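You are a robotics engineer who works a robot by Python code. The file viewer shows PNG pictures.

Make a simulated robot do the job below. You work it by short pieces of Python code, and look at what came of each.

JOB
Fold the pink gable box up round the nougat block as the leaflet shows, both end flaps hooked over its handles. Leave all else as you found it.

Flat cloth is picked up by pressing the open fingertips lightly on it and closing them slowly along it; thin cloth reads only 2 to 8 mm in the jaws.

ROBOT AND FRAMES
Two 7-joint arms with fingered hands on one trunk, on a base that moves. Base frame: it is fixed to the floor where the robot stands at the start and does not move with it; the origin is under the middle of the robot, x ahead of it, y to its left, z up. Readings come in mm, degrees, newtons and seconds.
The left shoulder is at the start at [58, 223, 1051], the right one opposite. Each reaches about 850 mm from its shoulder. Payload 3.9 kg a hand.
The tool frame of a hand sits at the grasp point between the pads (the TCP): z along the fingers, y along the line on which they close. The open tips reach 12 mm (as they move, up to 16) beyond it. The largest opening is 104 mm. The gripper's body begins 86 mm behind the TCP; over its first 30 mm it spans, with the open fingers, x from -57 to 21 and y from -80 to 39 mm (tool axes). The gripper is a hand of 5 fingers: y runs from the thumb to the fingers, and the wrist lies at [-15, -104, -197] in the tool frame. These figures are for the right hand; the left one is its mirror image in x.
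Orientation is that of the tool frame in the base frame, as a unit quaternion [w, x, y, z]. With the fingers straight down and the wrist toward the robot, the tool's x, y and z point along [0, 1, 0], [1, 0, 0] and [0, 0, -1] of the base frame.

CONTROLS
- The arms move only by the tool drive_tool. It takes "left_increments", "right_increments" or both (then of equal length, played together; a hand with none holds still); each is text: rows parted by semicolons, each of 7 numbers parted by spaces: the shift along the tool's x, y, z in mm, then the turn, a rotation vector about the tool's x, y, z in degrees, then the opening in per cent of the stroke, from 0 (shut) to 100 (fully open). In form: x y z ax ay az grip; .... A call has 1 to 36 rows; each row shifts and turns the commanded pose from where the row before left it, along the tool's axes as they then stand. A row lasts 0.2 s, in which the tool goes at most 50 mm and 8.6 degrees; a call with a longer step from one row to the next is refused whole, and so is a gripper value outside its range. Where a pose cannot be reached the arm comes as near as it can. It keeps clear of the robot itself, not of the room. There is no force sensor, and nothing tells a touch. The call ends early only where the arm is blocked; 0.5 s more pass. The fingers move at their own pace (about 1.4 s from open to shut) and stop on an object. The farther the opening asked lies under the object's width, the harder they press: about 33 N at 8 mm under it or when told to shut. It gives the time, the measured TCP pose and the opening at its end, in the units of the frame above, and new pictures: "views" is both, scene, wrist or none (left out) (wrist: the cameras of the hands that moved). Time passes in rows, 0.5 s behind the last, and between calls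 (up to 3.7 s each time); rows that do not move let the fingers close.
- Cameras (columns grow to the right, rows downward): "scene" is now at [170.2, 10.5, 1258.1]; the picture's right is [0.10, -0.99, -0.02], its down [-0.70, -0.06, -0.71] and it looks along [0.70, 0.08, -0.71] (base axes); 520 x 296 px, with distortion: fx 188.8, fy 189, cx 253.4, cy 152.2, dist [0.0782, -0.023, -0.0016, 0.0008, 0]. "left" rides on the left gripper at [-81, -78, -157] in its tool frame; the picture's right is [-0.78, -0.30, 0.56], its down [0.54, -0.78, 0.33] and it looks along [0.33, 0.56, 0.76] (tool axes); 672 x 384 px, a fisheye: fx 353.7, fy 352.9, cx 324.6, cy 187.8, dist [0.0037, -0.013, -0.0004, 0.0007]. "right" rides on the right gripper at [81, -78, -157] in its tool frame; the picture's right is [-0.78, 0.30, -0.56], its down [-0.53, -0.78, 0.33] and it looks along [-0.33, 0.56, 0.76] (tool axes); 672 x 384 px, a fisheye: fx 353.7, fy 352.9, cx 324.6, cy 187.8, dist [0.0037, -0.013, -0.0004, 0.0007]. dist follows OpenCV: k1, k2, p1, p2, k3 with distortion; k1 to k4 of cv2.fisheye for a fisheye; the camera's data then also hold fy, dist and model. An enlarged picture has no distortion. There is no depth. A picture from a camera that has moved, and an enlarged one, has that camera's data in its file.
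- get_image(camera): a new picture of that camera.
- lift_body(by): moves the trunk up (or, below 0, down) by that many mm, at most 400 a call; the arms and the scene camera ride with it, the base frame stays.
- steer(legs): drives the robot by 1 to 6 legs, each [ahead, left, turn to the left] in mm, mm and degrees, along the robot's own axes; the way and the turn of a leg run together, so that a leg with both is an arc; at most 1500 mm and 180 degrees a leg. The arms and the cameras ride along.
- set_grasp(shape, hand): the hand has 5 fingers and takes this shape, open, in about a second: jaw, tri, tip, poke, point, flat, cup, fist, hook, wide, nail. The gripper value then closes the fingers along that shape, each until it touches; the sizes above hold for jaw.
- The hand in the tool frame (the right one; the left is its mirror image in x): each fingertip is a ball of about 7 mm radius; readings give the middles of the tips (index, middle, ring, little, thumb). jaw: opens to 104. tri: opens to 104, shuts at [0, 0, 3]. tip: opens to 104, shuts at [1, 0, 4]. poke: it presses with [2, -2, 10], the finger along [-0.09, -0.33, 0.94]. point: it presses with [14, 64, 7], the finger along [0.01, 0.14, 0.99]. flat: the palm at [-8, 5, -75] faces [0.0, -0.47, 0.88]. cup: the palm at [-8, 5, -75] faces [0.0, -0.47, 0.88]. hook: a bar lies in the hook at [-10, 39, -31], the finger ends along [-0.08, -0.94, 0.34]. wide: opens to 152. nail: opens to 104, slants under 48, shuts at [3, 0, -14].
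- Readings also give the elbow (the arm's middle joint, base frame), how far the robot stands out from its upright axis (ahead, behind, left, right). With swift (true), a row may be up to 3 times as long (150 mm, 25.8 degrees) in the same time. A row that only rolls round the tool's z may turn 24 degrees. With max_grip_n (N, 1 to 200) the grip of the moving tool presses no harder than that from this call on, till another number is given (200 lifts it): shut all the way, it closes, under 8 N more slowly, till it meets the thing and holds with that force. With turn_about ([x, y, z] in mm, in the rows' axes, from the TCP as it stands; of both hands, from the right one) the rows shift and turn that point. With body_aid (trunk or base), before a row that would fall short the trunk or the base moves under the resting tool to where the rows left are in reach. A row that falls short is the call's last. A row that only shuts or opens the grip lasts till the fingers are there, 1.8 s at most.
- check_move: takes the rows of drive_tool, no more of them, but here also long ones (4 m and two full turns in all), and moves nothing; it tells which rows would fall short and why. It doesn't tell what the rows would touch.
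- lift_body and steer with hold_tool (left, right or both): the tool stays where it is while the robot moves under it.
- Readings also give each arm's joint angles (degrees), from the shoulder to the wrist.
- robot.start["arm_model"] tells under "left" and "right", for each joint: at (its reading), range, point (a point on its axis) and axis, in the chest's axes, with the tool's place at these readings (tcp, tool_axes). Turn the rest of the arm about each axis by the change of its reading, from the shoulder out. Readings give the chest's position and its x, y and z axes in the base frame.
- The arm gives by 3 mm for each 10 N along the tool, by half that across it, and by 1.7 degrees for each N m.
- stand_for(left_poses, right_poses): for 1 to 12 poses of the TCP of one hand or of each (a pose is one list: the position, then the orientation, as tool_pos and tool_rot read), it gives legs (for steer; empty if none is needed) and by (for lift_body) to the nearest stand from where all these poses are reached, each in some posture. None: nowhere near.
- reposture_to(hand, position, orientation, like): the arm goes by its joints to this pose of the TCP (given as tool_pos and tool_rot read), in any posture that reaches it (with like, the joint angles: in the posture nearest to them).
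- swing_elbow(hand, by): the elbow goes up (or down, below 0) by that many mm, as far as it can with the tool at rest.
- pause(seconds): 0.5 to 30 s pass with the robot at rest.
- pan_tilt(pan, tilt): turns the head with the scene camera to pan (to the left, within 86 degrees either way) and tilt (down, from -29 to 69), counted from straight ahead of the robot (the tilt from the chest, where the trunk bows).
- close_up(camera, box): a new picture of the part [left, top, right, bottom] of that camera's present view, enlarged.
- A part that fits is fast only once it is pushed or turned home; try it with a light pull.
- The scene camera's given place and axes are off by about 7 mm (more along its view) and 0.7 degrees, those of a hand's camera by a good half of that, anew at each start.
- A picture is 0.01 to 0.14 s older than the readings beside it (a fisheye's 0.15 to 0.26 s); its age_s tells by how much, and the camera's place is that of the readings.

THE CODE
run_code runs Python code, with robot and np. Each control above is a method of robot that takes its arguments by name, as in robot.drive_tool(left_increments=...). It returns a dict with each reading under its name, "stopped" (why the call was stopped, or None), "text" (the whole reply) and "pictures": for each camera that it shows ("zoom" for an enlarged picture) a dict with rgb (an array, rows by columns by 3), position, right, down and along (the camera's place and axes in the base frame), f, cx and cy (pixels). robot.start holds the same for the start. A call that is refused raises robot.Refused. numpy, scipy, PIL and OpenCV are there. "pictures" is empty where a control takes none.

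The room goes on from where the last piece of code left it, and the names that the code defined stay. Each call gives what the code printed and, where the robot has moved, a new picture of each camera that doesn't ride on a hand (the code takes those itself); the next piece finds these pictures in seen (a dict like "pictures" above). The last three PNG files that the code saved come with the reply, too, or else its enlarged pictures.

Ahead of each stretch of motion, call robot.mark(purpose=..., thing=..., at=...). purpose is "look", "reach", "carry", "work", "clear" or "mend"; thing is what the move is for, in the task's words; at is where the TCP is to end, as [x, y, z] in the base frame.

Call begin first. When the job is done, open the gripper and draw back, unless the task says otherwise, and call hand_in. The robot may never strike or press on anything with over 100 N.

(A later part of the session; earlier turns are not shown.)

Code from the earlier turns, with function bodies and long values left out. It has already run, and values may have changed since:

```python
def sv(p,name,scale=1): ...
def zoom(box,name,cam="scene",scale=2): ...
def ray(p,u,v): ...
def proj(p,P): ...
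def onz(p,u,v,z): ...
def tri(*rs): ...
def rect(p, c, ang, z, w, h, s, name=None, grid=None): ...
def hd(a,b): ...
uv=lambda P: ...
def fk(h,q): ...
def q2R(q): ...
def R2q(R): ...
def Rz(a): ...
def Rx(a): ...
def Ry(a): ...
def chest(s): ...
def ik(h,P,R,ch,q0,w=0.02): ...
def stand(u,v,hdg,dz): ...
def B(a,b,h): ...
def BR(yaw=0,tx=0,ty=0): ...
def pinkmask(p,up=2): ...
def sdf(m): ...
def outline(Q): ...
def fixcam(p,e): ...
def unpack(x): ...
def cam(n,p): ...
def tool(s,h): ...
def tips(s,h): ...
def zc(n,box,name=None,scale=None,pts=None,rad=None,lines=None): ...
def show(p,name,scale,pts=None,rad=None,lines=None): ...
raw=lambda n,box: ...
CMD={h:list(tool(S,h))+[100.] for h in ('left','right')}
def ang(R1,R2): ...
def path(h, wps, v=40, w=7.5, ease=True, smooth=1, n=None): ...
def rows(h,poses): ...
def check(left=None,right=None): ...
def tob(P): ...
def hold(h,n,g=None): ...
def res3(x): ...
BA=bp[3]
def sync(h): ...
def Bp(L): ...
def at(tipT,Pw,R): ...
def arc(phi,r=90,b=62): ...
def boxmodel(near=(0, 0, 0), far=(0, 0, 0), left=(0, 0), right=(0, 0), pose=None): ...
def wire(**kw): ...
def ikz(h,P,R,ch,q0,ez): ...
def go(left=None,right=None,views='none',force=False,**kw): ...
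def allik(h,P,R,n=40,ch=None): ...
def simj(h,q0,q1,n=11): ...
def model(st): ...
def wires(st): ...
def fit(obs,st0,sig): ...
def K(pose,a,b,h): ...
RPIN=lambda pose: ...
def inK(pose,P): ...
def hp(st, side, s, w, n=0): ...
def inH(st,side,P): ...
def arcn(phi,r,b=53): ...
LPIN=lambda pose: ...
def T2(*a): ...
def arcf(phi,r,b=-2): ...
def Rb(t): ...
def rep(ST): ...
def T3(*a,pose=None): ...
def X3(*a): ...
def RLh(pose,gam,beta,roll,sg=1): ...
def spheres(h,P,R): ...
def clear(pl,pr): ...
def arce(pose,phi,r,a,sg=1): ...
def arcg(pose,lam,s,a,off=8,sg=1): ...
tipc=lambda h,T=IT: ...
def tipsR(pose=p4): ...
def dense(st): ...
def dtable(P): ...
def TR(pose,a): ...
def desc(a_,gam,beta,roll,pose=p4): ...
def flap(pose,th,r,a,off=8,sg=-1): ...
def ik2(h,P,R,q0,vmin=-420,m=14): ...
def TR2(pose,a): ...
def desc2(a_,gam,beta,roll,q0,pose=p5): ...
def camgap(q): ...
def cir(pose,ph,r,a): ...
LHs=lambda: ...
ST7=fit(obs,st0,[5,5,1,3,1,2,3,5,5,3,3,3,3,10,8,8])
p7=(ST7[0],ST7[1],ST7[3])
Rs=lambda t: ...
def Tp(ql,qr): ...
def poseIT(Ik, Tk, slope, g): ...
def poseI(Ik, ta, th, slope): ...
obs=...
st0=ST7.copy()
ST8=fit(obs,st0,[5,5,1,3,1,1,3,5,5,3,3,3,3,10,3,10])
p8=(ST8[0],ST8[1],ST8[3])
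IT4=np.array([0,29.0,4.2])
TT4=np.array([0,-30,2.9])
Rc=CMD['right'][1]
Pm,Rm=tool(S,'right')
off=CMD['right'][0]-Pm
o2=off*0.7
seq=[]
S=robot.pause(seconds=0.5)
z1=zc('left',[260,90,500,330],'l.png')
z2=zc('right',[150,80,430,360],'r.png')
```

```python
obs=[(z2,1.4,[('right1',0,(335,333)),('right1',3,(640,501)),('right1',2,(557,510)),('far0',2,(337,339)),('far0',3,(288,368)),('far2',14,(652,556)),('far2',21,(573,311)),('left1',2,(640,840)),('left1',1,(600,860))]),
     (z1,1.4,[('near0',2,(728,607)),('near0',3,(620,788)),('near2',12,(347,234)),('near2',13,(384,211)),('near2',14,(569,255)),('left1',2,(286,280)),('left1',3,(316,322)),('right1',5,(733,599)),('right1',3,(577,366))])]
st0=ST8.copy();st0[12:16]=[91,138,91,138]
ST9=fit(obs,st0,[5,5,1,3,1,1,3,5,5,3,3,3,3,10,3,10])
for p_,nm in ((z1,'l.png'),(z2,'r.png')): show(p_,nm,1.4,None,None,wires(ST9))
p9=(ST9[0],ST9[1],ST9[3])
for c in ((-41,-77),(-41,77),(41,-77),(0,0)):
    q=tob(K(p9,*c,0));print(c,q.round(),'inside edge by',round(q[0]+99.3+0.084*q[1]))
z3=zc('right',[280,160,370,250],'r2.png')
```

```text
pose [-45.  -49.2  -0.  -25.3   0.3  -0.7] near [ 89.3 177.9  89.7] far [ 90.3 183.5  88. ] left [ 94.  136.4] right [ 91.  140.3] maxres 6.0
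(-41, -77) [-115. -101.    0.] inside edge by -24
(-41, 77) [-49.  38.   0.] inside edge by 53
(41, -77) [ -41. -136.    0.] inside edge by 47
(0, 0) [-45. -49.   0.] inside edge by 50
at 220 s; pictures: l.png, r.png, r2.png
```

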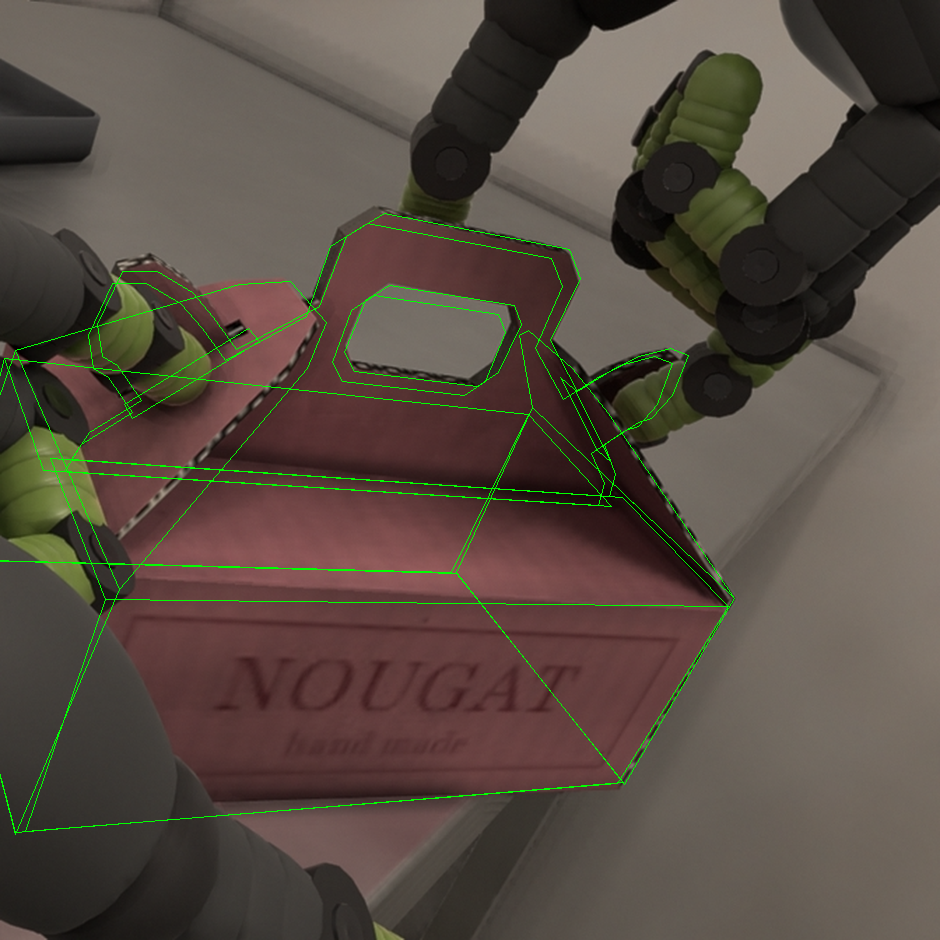

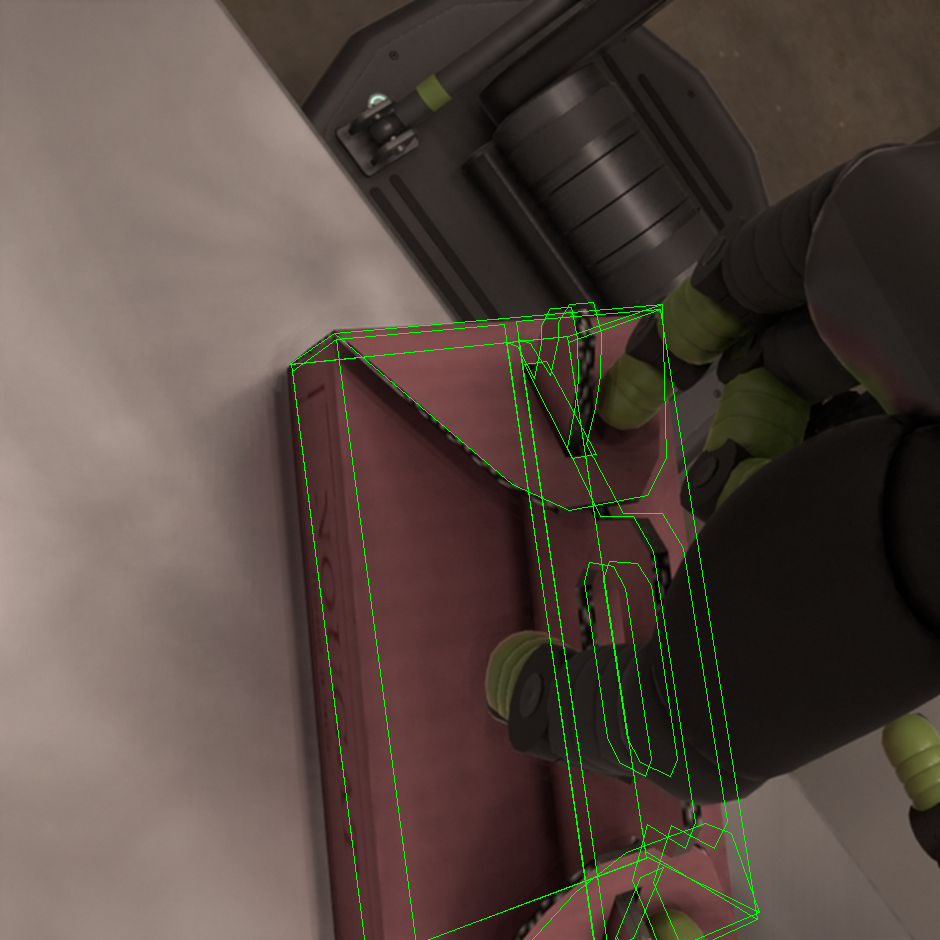

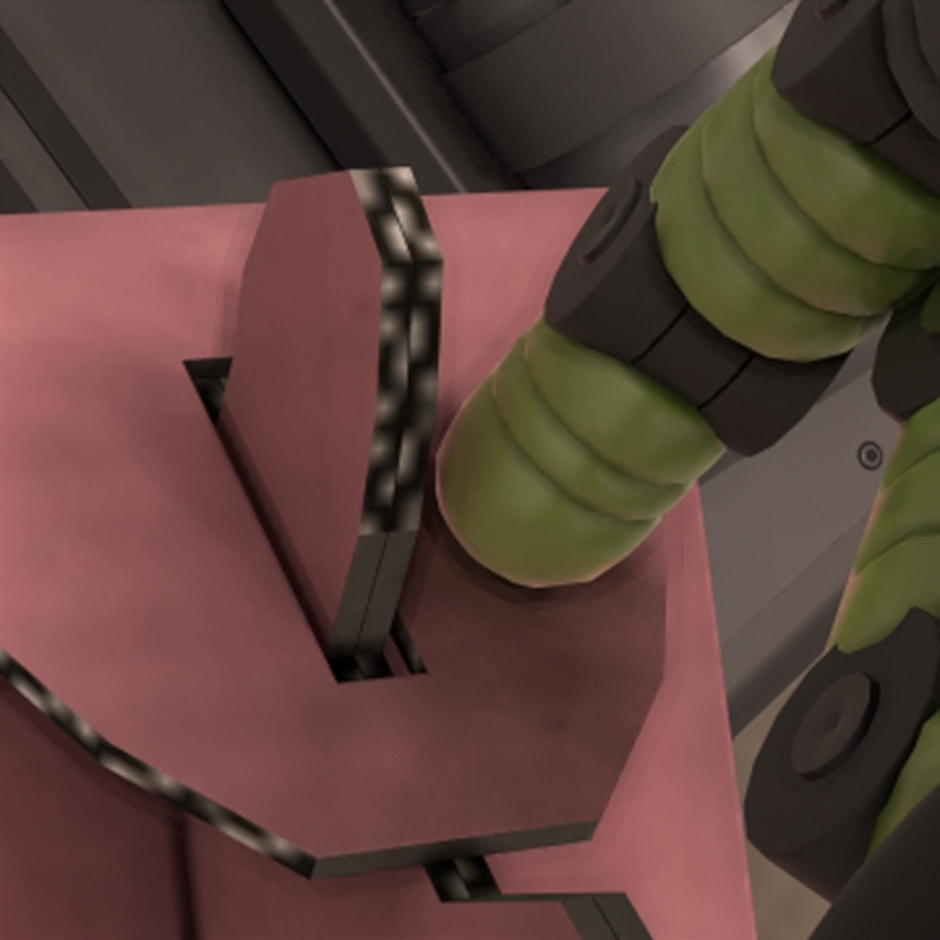

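```python
RK=Rz(BA+p8[2]);D=Rz(BA)@np.array([38,28,0.])
fr=[.07,.22,.42,.62,.8,.93,1.0]
Pl0,Rl0,_=CMD['left'];Pr0,Rr0,_=CMD['right'];pe=RK@np.array([0,1,-0.7])
pl=[(Pl0+D*f,Rl0,100) for f in fr];pr=[(Pr0+D*f+pe,Rr0,44) for f in fr]
robot.mark(purpose='carry',thing='pink gable box',at=list(pr[-1][0]))
go(left=pl,right=pr)
S=robot.pause(seconds=0.5)
p10=(p8[0]+38,p8[1]+28,p8[2])
print(S['right_opening'],S['right_fingertips'][0],inK(p10,tips(S,'right')[0]),inK(p10,tips(S,'right')[4]),inK(p10,tips(S,'left')[0]),S['left_fingertips'][0])
z1=zc('left',[260,90,500,330],'l.png')
z2=zc('right',[130,70,440,380],'r.png')
zs=zc('scene',[190,110,330,230],'s.png')
```

```text
left t 222.6 rows 7 box [-30.7  55.7  65.7] err [-0.9 -0.9  1.3] rot [-0.5 -0.2  0.1] open 91.0 q [ 13  30  -3  93 109 -68 -18] elbow v [329. 381.] 882
right t 222.6 rows 7 box [-15.4 -47.9 101.2] err [-0.9 -0.2  4. ] rot [-0.1 -0.1 -0.4] open 45.3 q [ 95  -4 -97  64 -69 102  47] elbow v [ 580. -186.] 1165
44.4 [-0.2, 28.5, 4.2] [-14.15 -50.27  90.56] [ 20.43  -3.8  105.44] [-11.78  56.46  81.39] [-1.8, 48.3, 5.8]
at 225 s; pictures: scene, l.png, r.png, s.png
```

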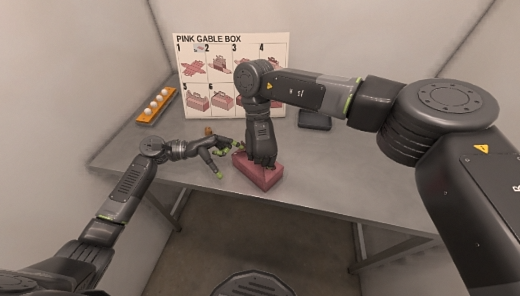

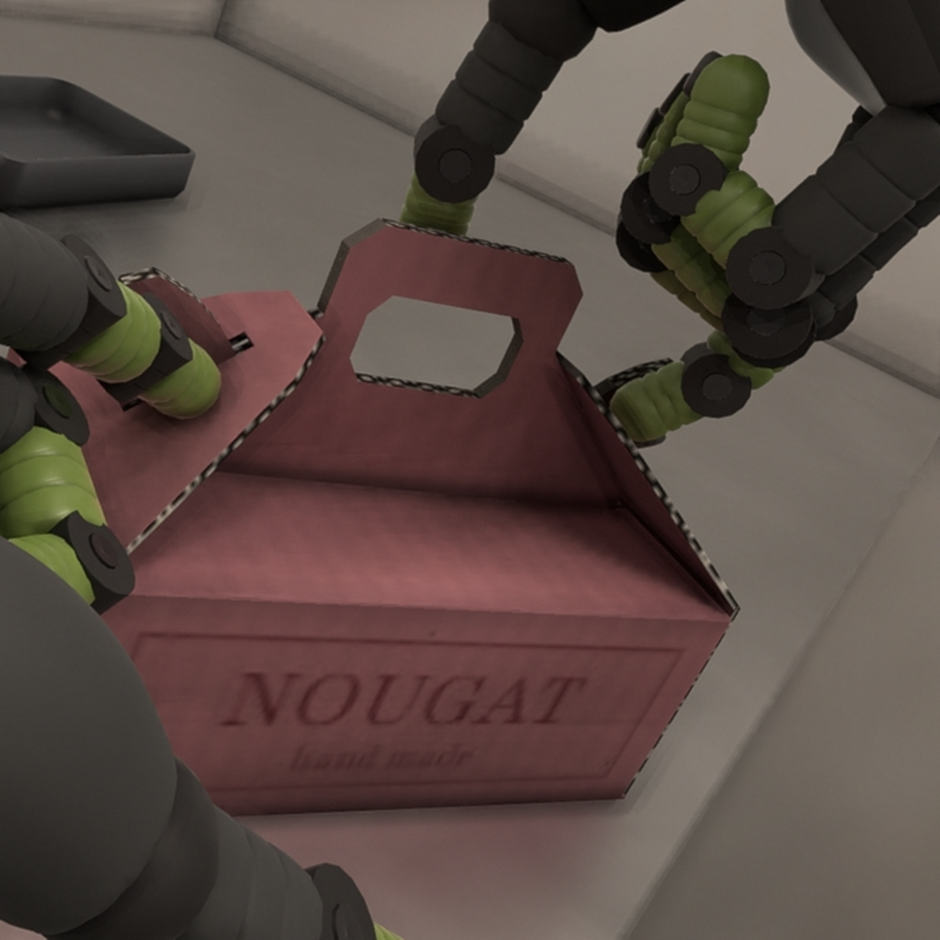

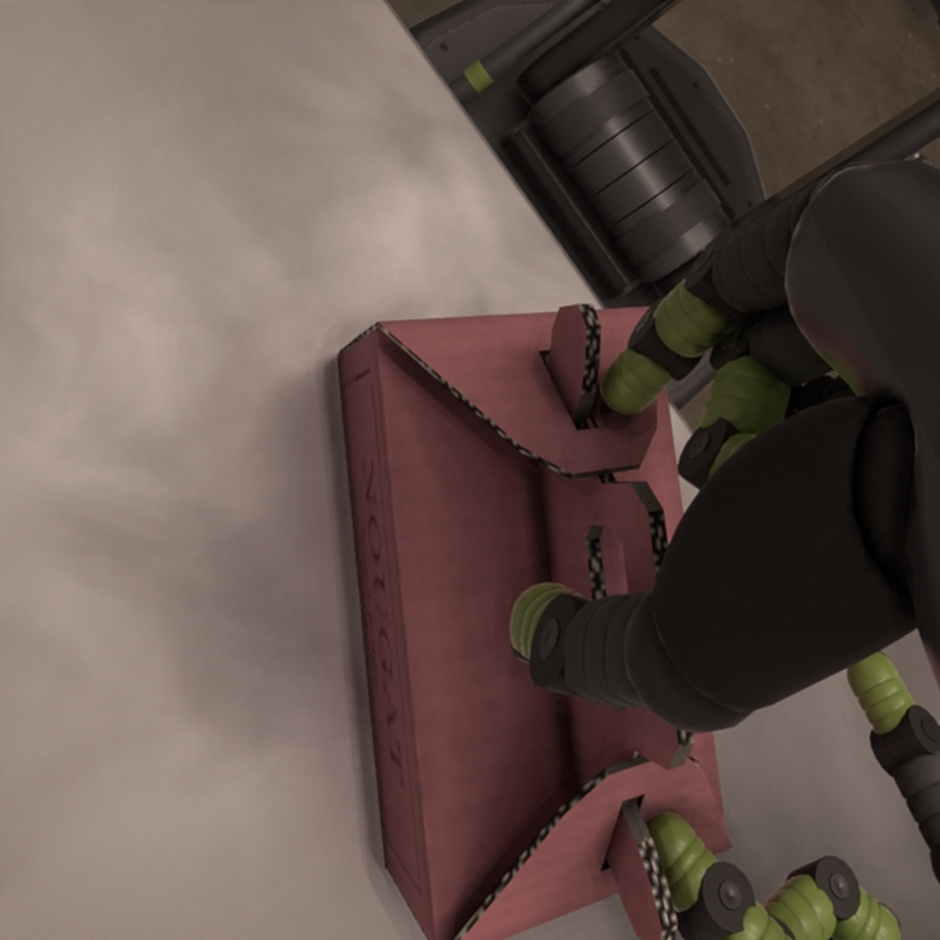

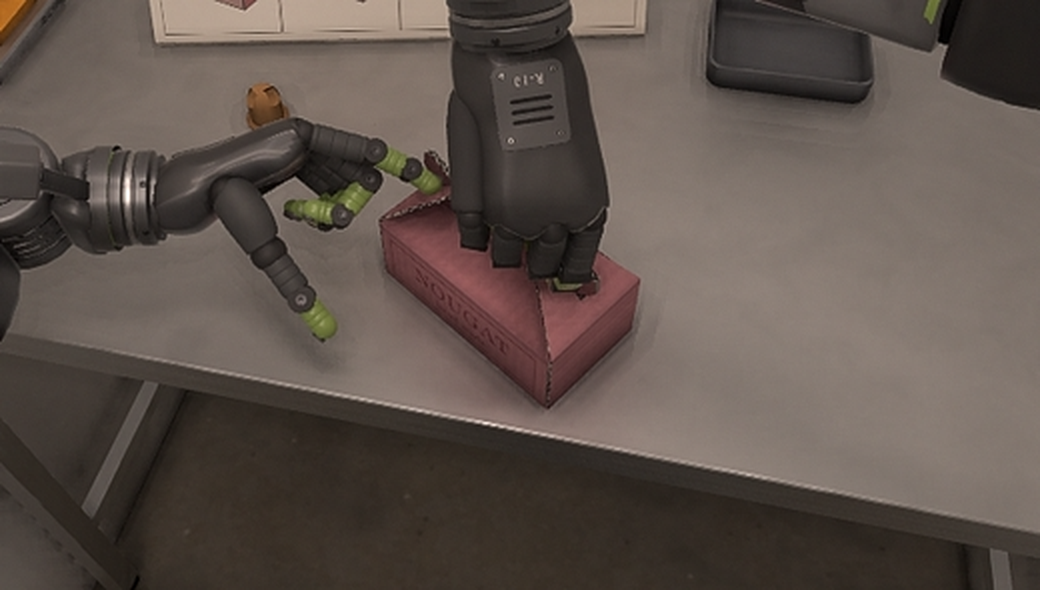

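```python
Pl0,Rl0,_=CMD['left'];Pr0,Rr0,_=CMD['right']
nl=RK@np.array([0,.64,.77]);nr=RK@np.array([0,-.64,.77]);ea=RK@np.array([1.,0,0]);yl=Rl0[:,1]
pl=[(Pl0-yl*a+nl*b,Rl0,100) for a,b in ((3,1),(6,2.5),(9,4.5),(10,7),(11,11),(12,17),(12,24))]
pr=[(Pr0-ea*a+nr*b,Rr0,44) for a,b in ((0,2),(.5,4.5),(1,7),(1.5,10),(2,14),(2,20),(2,27))]
robot.mark(purpose='clear',thing='end flaps of the gable box',at=list(pr[-1][0]))
go(left=pl,right=pr)
S=robot.pause(seconds=1.0)
print(S['right_opening'],S['right_fingertips'][0],inK(p10,tips(S,'right')[0]),inK(p10,tips(S,'right')[4]),inK(p10,tips(S,'left')[0]),S['left_fingertips'][0])
z1=zc('left',[260,100,500,340],'l.png')
z2=zc('right',[130,70,440,380],'r.png')
zs=zc('scene',[190,110,330,230],'s.png')
```

```text
left t 226.7 rows 7 box [-35.4  71.5  79.3] err [-1.9 -2.9  0.5] rot [-0.  -0.2 -0. ] open 97.2 q [ 13  32  -2  94 110 -70 -16] elbow v [328. 392.] 886
right t 226.7 rows 7 box [-21.9 -60.3 118.1] err [2.1 2.1 0.1] rot [ 0.4 -0.1 -0.4] open 44.6 q [ 97   0 -96  71 -68 102  50] elbow v [ 582. -205.] 1175
44.6 [0.1, 29.9, 4.2] [-15.16 -65.54 106.37] [ 20.01 -18.   122.14] [-14.76  71.96  97.02] [0.3, 57.0, 2.8]
at 229 s; pictures: scene, l.png, r.png, s.png
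```

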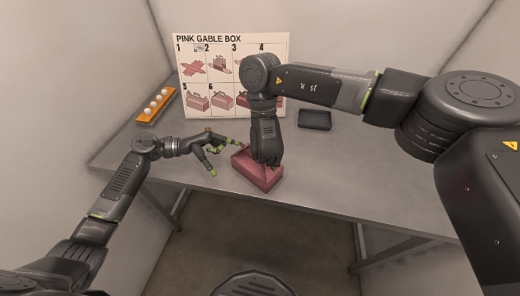

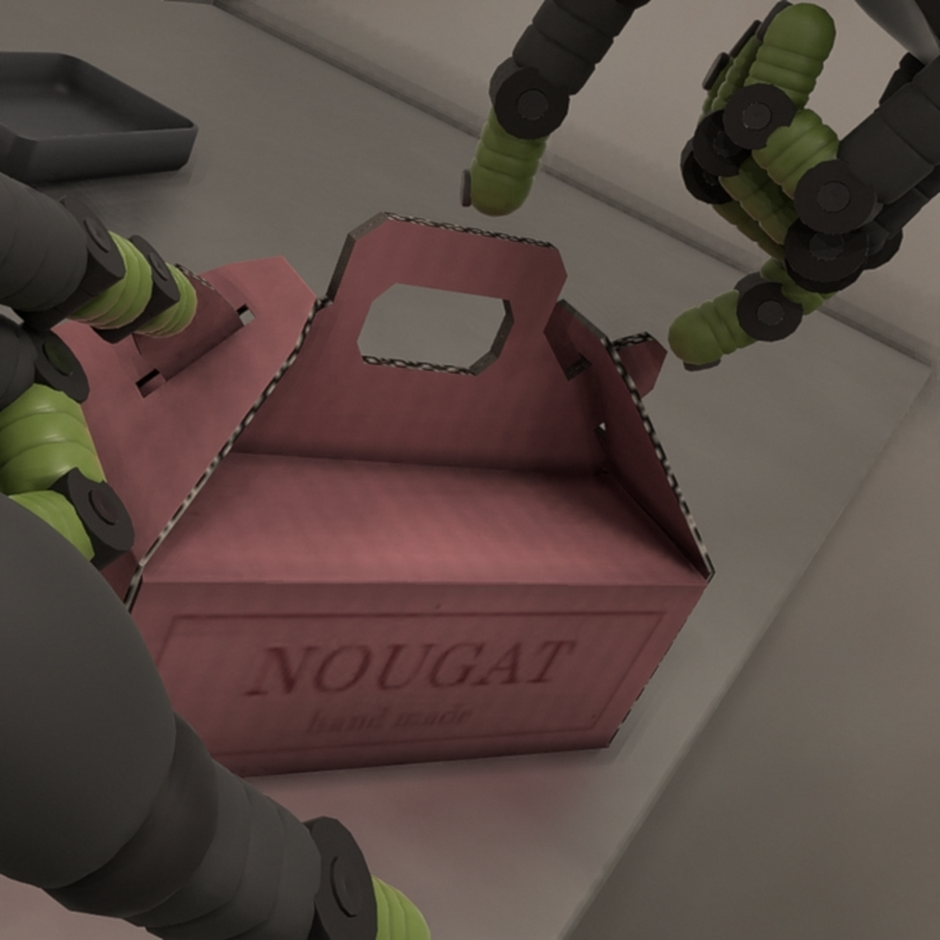

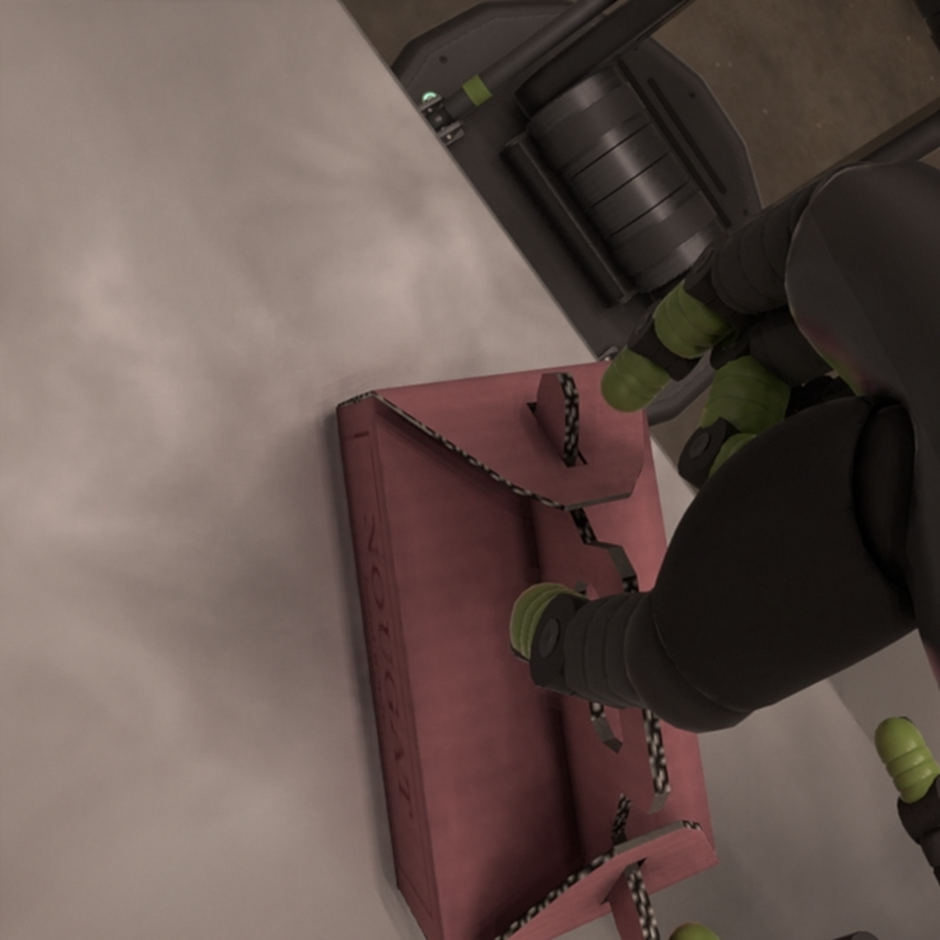

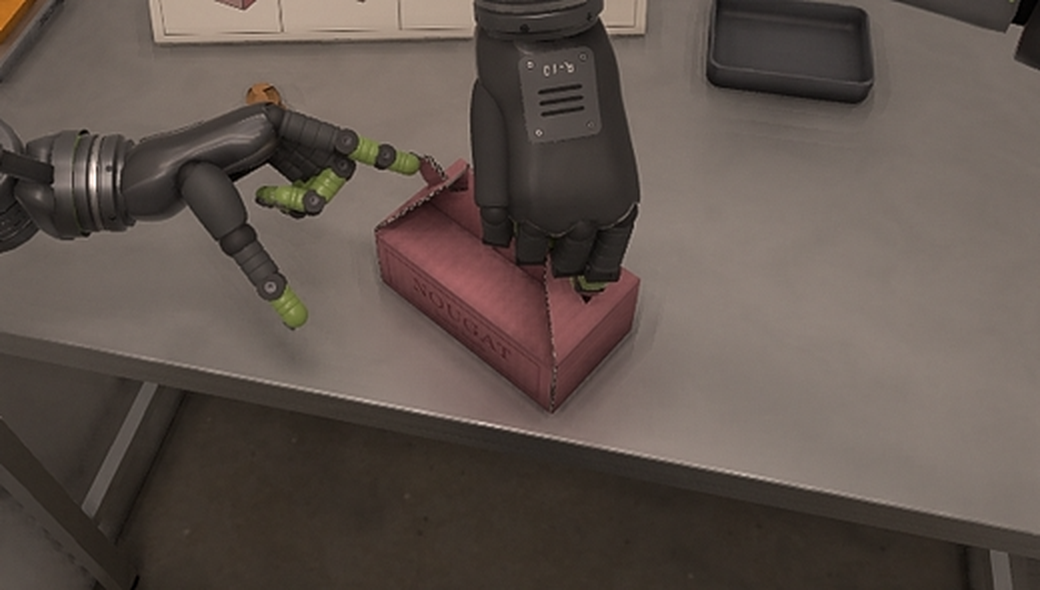

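```python
obs=[(z2,1.4,[('right1',0,(373,394)),('right1',3,(632,493)),('right1',2,(563,507)),('far0',3,(337,406)),('far0',0,(399,888)),('far2',14,(625,578)),('far2',13,(653,793)),('far2',21,(560,374)),('far2',16,(585,545)),('left1',2,(616,848)),('left1',3,(682,822)),('left1',5,(718,858))]),
     (z1,1.4,[('near0',2,(706,582)),('near0',3,(609,746)),('near2',12,(356,239)),('near2',13,(389,217)),('near2',14,(559,249)),('near2',21,(667,351)),('near2',20,(652,340)),('left1',2,(283,256)),('left1',3,(315,296)),('left1',5,(137,575)),('right1',5,(712,573)),('right1',2,(563,300)),('right1',3,(609,342))])]
st0=ST8.copy();st0[:2]=p10[:2];st0[4:12]=[0,0,90,176,90,90,176,90];st0[12:16]=[90,128,90,128]
ST10=fit(obs,st0,[5,5,1,3,1,1,3,5,5,3,5,5,3,10,3,10])
a0=zc('left',[280,150,370,240],'l.png');b0=zc('right',[270,160,360,250],'r.png')
S=robot.pause(seconds=10)
a1=zc('left',[280,150,370,240],'l2.png');b1=zc('right',[270,160,360,250],'r2.png')
from PIL import Image
Image.fromarray(np.vstack([np.hstack([a0['rgb'],a1['rgb']]),np.hstack([b0['rgb'],b1['rgb']])])).save('cmp.png')
show(z1,'w1.png',1.4,None,None,wires(ST10));show(z2,'w2.png',1.4,None,None,wires(ST10))
```

```text
pose [ -6.8 -19.6   1.  -25.3   0.1  -0.3] near [ 89.3 177.7  90.4] far [ 89.4 180.9  87.6] left [ 92.5 129.5] right [ 91.1 128.8] maxres 2.2
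at 243 s; pictures: scene, cmp.png, w1.png, w2.png
```

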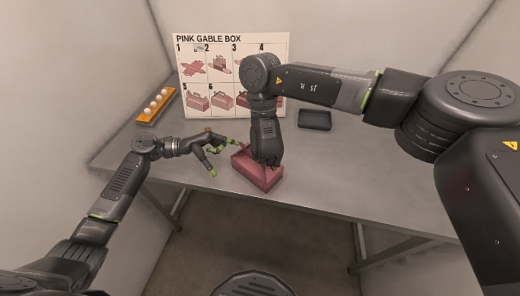

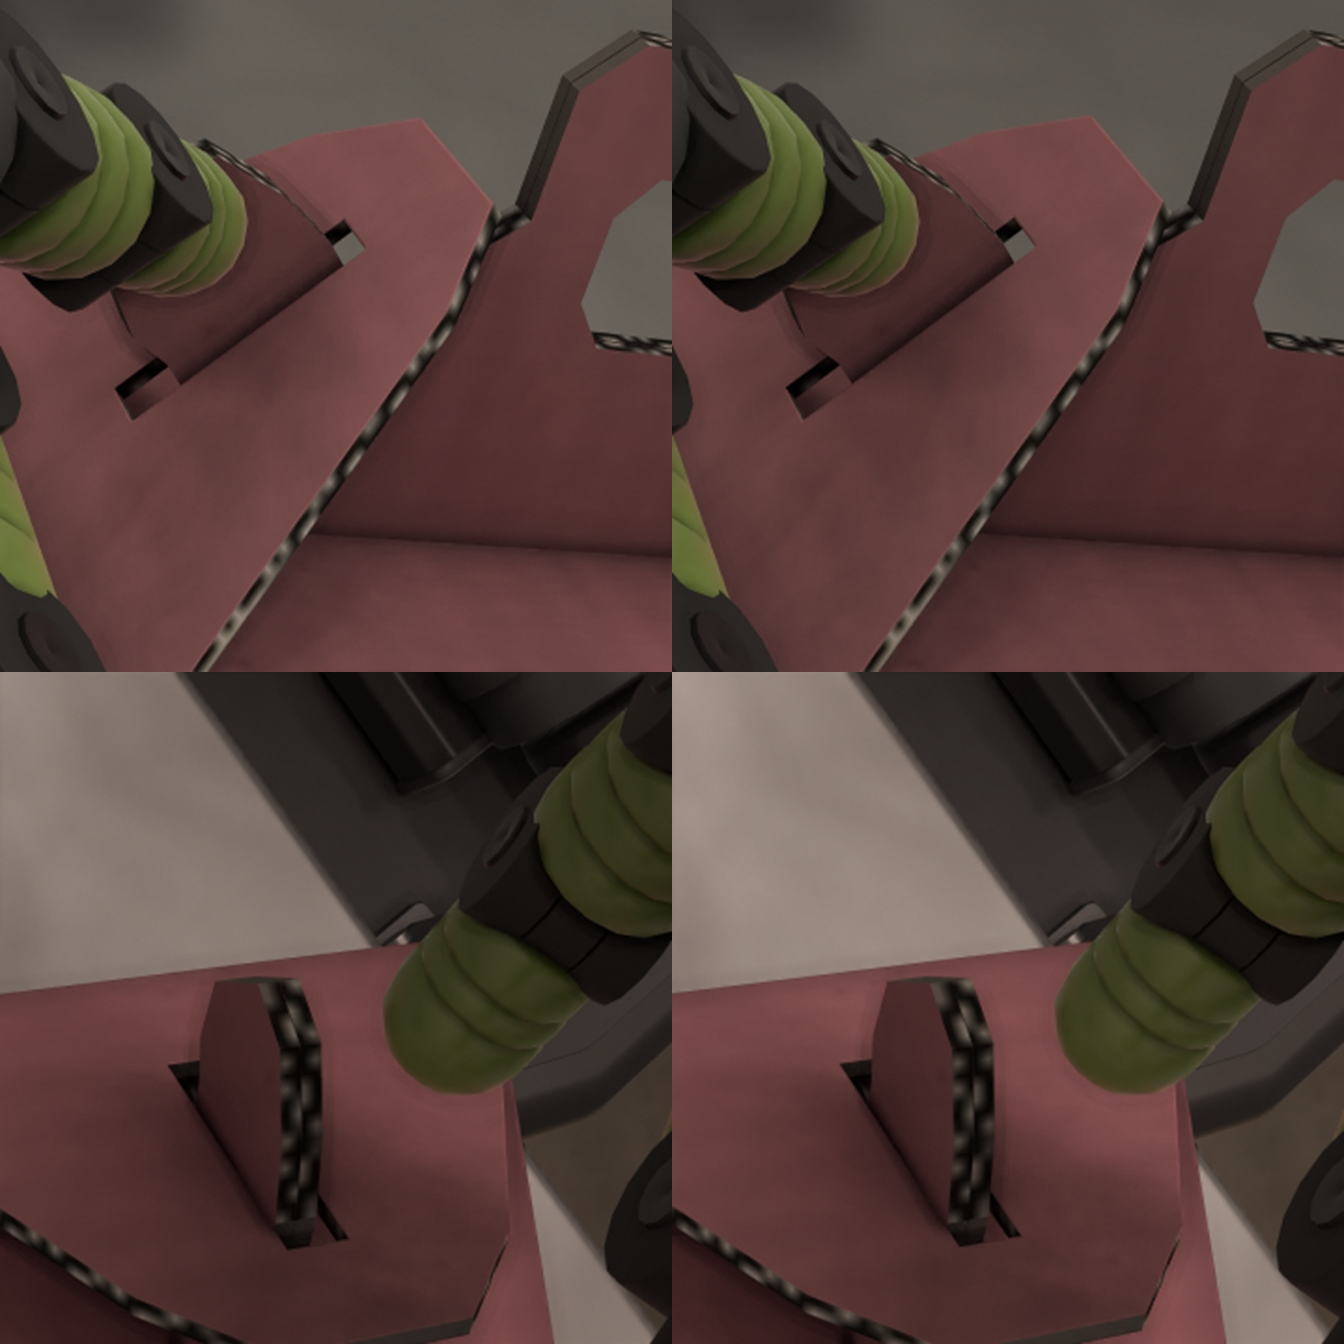

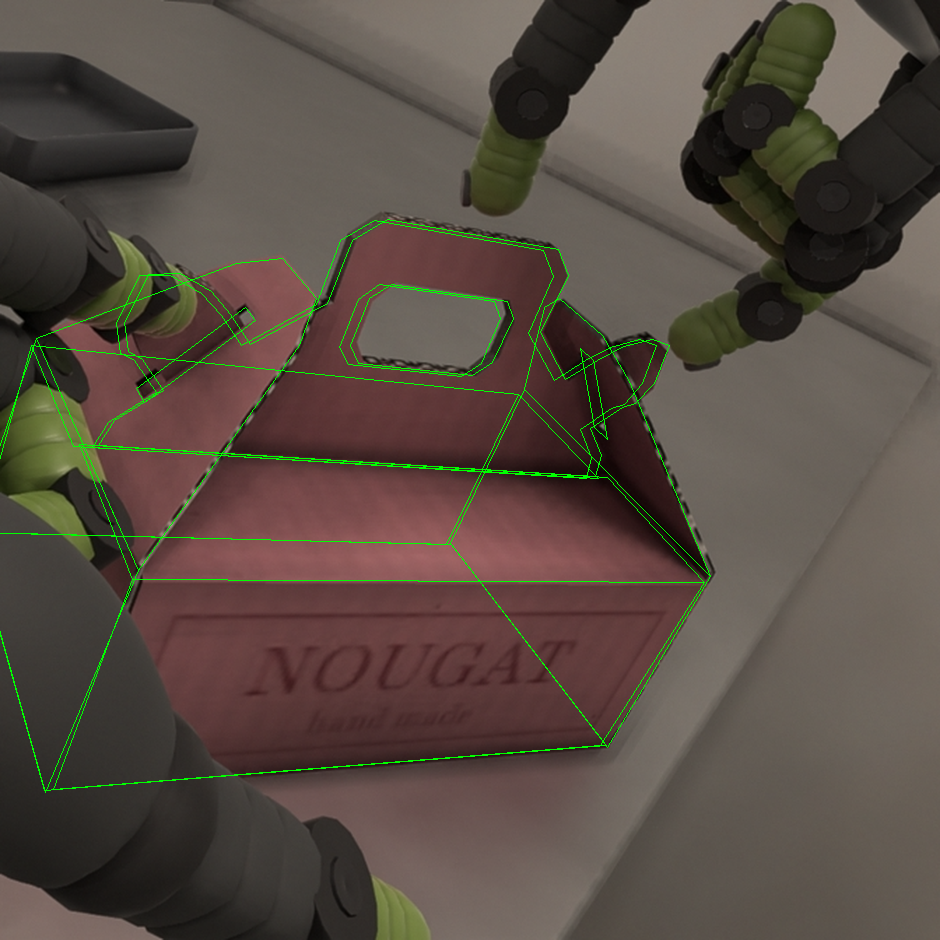

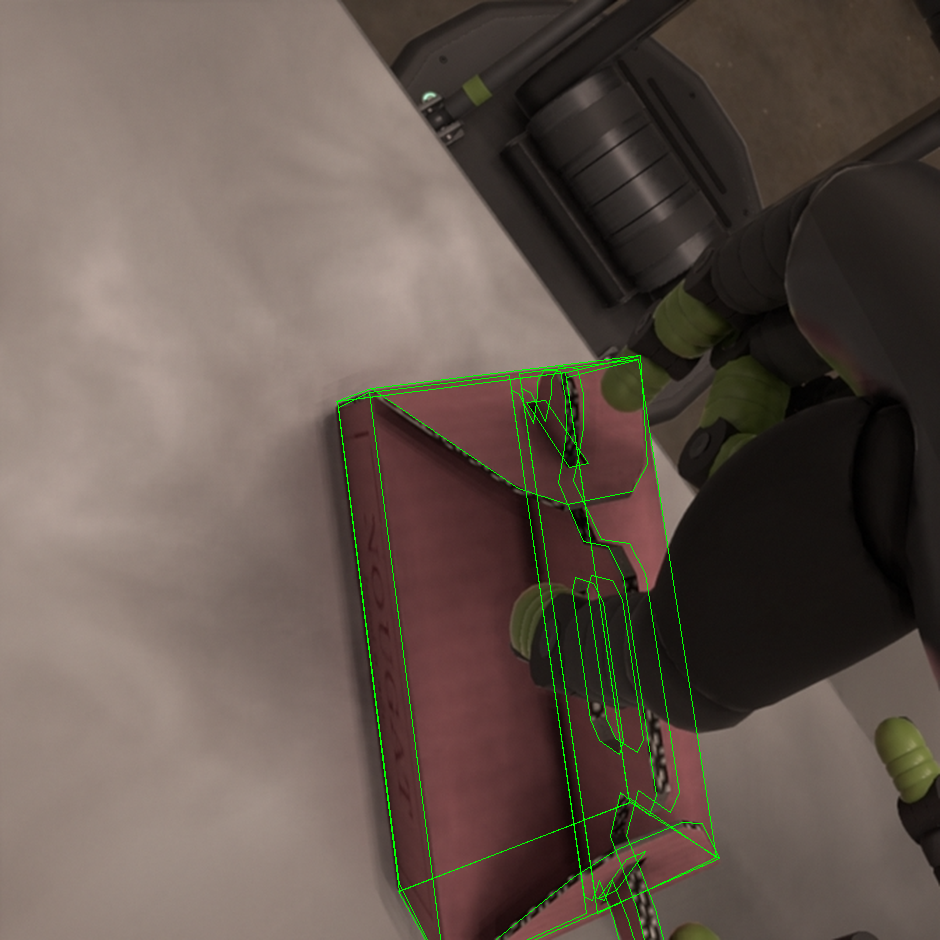

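```python
import cv2
def shift(a,b,box):
    x0,y0,x1,y1=box;A=cv2.cvtColor(a['rgb'],cv2.COLOR_RGB2GRAY).astype(np.float32)[y0:y1,x0:x1];B_=cv2.cvtColor(b['rgb'],cv2.COLOR_RGB2GRAY).astype(np.float32)[y0:y1,x0:x1]
    w=np.eye(2,3,dtype=np.float32);cc,w=cv2.findTransformECC(A,B_,w,cv2.MOTION_TRANSLATION,(3,100,1e-5));return w[:,2].round(2)
S=robot.pause(seconds=30)
a2=zc('left',[280,150,370,240]);b2=zc('right',[270,160,360,250])
for nm,(u,v) in (('0->1',(a0,a1)),('1->2',(a1,a2))):
    print(nm,'left gable tip',shift(u,v,(370,100,470,180)),'handle',shift(u,v,(540,20,670,120)))
for nm,(u,v) in (('0->1',(b0,b1)),('1->2',(b1,b2))):
    print(nm,'right gable tip',shift(u,v,(430,560,540,670)),'ear',shift(u,v,(200,295,330,400)))
z3=zc('right',[290,300,374,384],'r2.png')
z4=zc('left',[390,175,460,245],'l2.png')
z5=zc('left',[295,160,350,215],'l.png')
```

```text
0->1 left gable tip [-1.97 -2.74] handle [ 0.12 -0.46]
1->2 left gable tip [-3.02 -3.1 ] handle [ 0.11 -0.83]
0->1 right gable tip [ 0.35 -3.46] ear [ 0.2  -0.08]
1->2 right gable tip [ 0.42 -5.49] ear [ 0.17 -0.21]
at 277 s; pictures: scene, r2.png, l2.png, l.png
```

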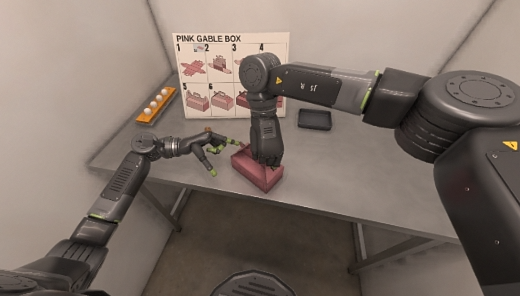

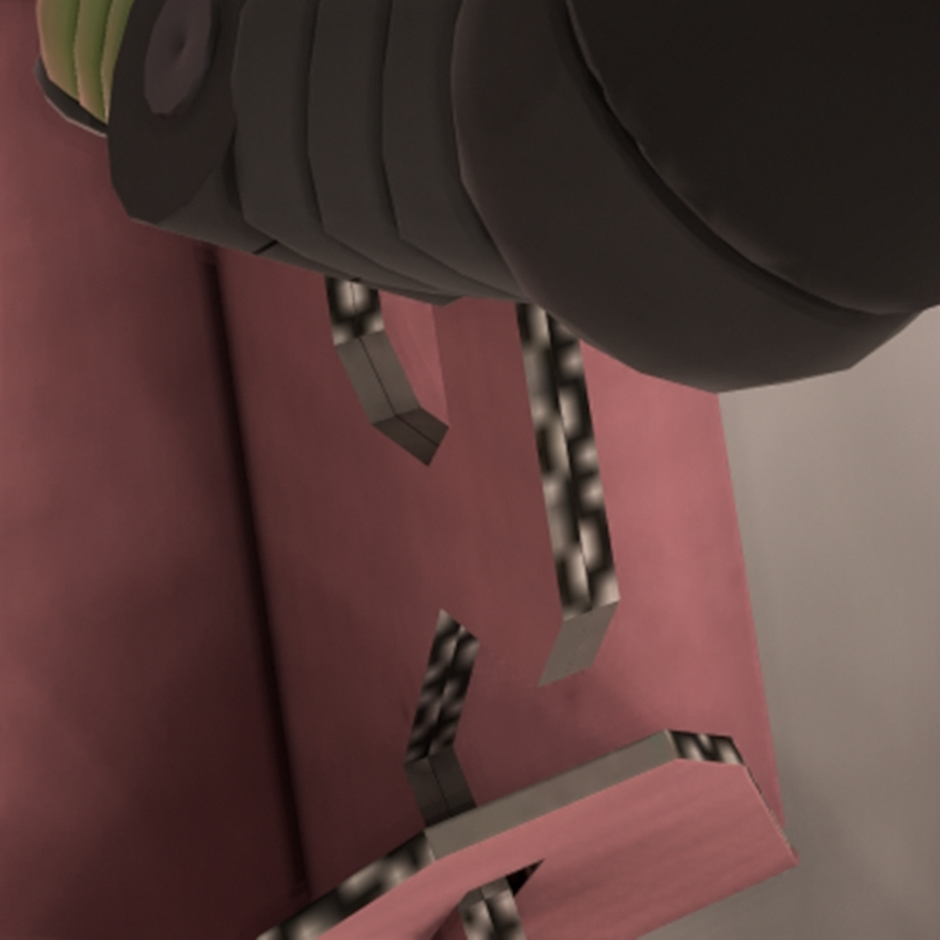

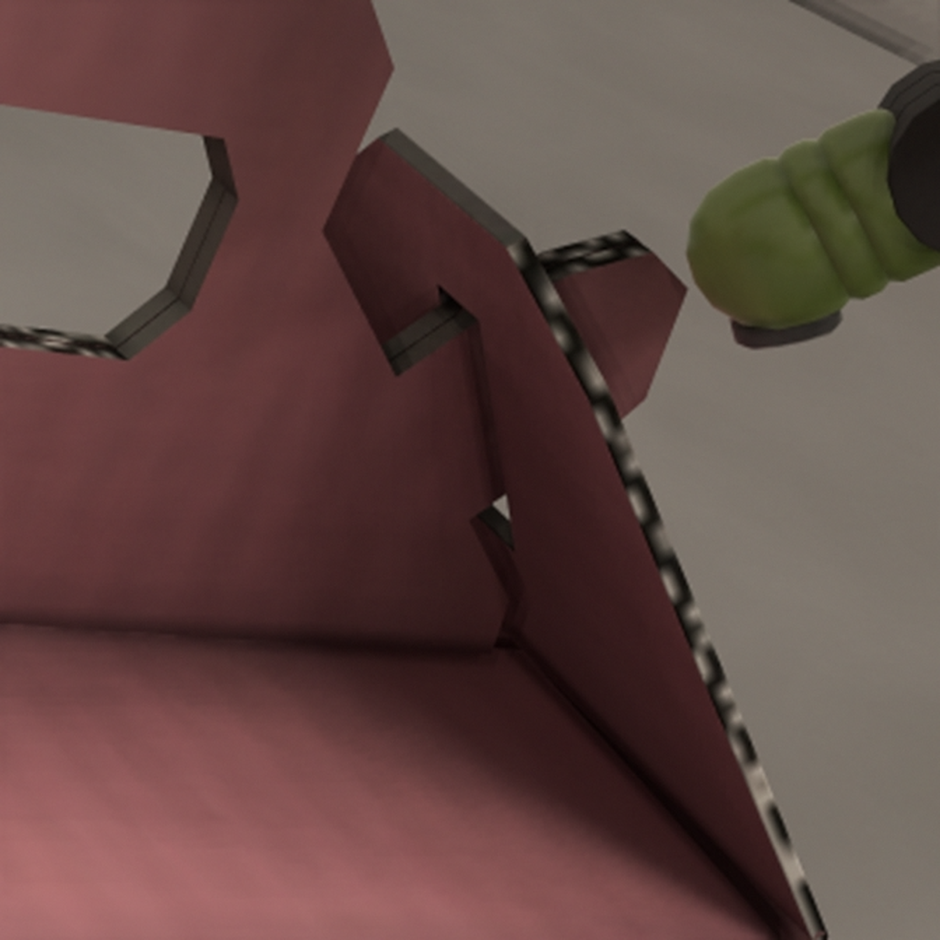

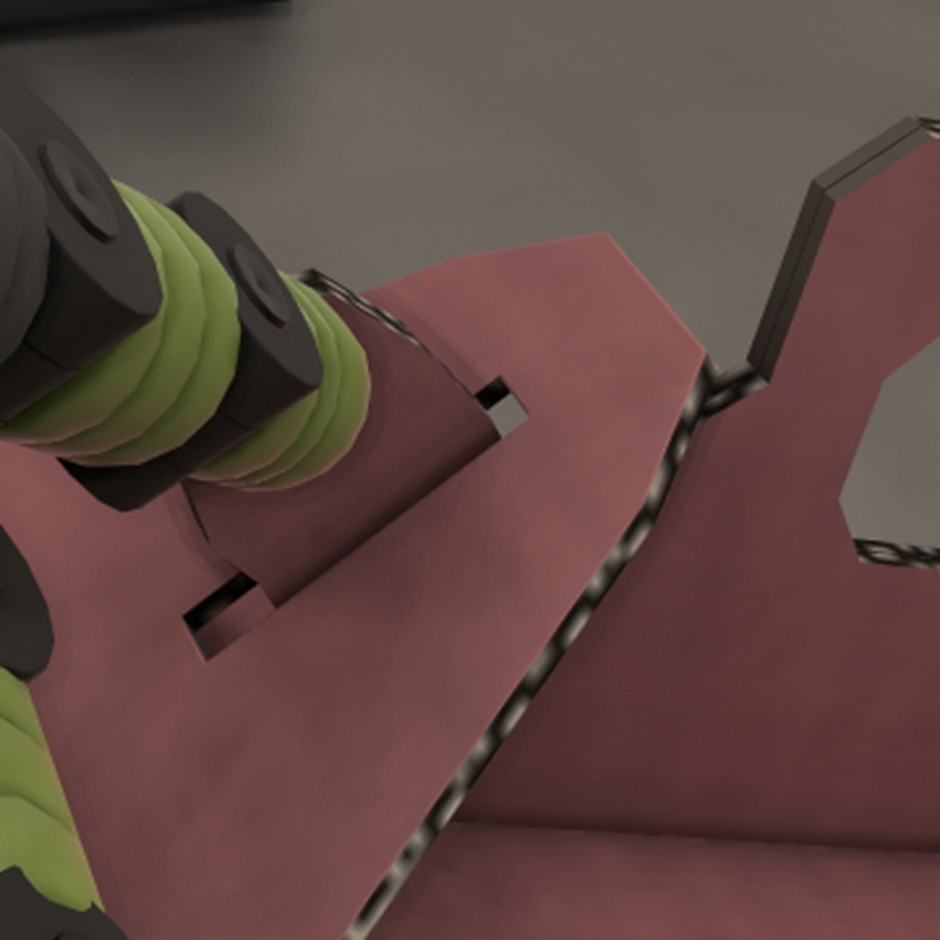

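```python
sync('left');sync('right');ch=chest(S)
Pl0,Rl0,_=CMD['left'];Pr0,Rr0,_=CMD['right']
wl=[(Pl0+RK@np.array([-15,20,25.]),Rl0,100),(Pl0+RK@np.array([-65,85,105.]),Rl0,100)]
wr=[(Pr0+RK@np.array([0,-12,30.]),Rr0,60),(Pr0+RK@np.array([5,-85,115.]),Rr0,100)]
pl=path('left',wl,n=7);pr=path('right',wr,n=7)
ok=True
for h,pp in (('left',pl),('right',pr)):
    q=np.array(S[h+'_joint angles'])
    for P,R,g in pp: q,e,pts=ik(h,P,R,ch,q)
    print(h,round(e,1),q.round(),uv(pts[3]).round(),round(pts[3][2]),camgap(q) if h=='right' else '')
    ok&=(-400<uv(pts[3])[1]<500) and e<1
print(clear(pl[-1],pr[-1]),ok)
if ok:
    robot.mark(purpose='clear',thing='pink gable box',at=list(pr[-1][0]))
    go(left=pl,right=pr)
    S=robot.pause(seconds=0.5)
    z1=zc('left',[270,130,520,380],'l.png')
    z2=robot.get_image(camera='right')['pictures']['right'];show(cam('right',z2),'r.png',1.5)
    zs=zc('scene',[195,120,315,210],'s.png')
```

```text
left 0.0 [ 17.  45.   9.  93. 122. -80.  -8.] [332. 454.] 939 
right 0.0 [108.  14. -89.  88. -58. 109.  57.] [ 566. -287.] 1239 (62, 88)
(320, 6, 2) True
left t 279.0 rows 7 box [-56.8 176.2 182.9] err [-0.6 -0.  -1.1] rot [0. 0. 0.] open 97.1 q [ 16  46  10  94 122 -80  -7] elbow v [333. 454.] 936
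right t 279.0 rows 7 box [ -57.4 -139.6  230.3] err [-2.6 -0.7 -2.6] rot [ 0. -0. -0.] open 98.1 q [114  14 -96  89 -53 104  54] elbow v [ 559. -290.] 1265
at 281 s; pictures: scene, l.png, r.png, s.png
```

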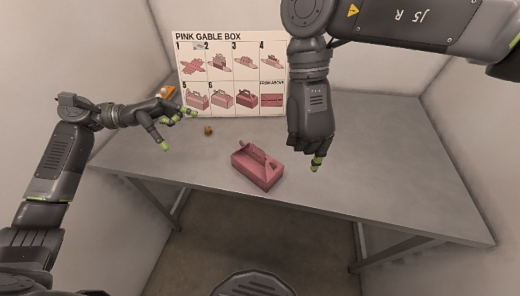

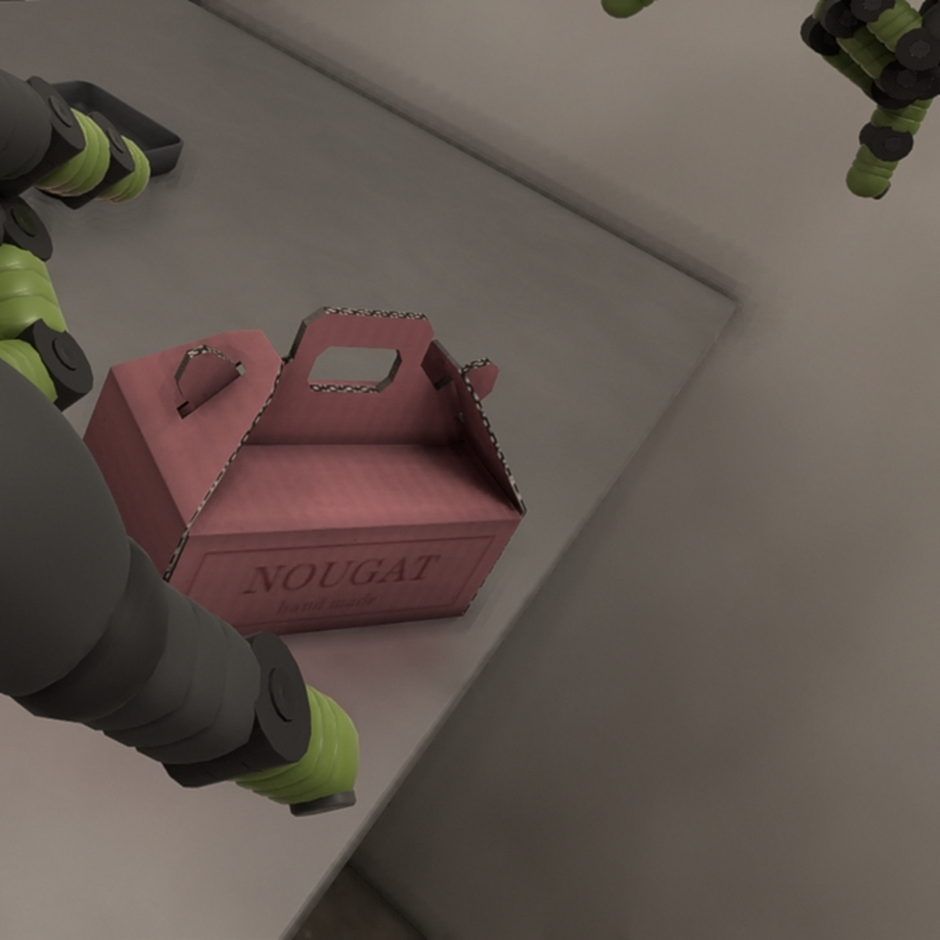

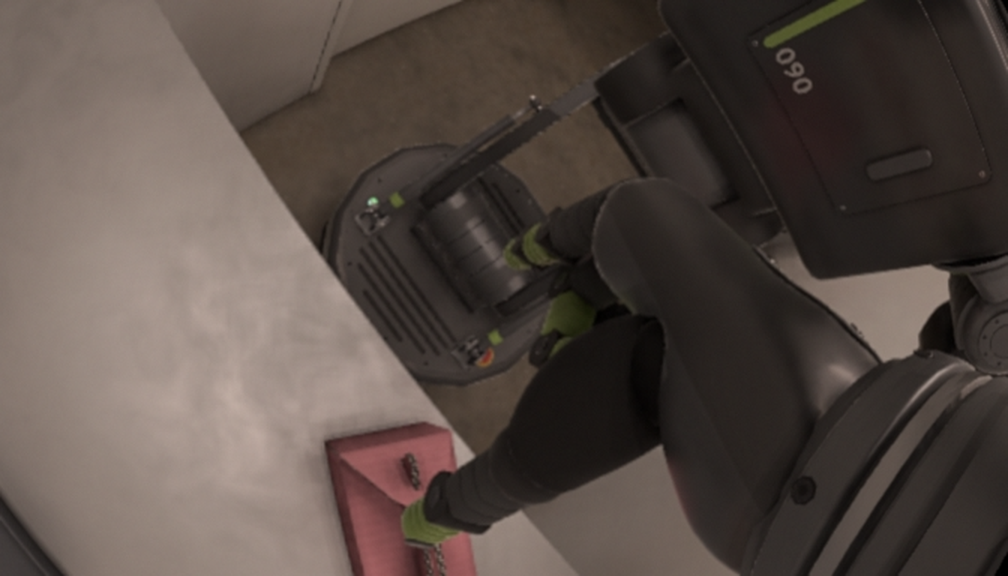

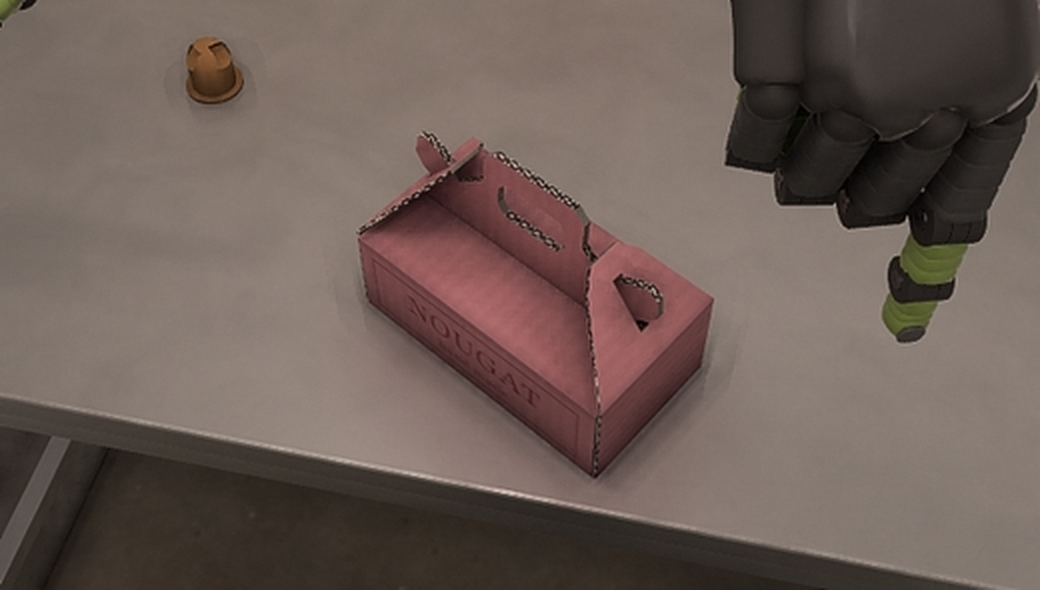

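```python
zs=zc('scene',[175,70,295,125],'s.png')
z1=robot.get_image(camera='left')['pictures']['left'];show(cam('left',z1),'l.png',1.5)
zb=zc('scene',[225,132,290,197],'s2.png')
```

```text
at 284 s; pictures: s.png, l.png, s2.png
```

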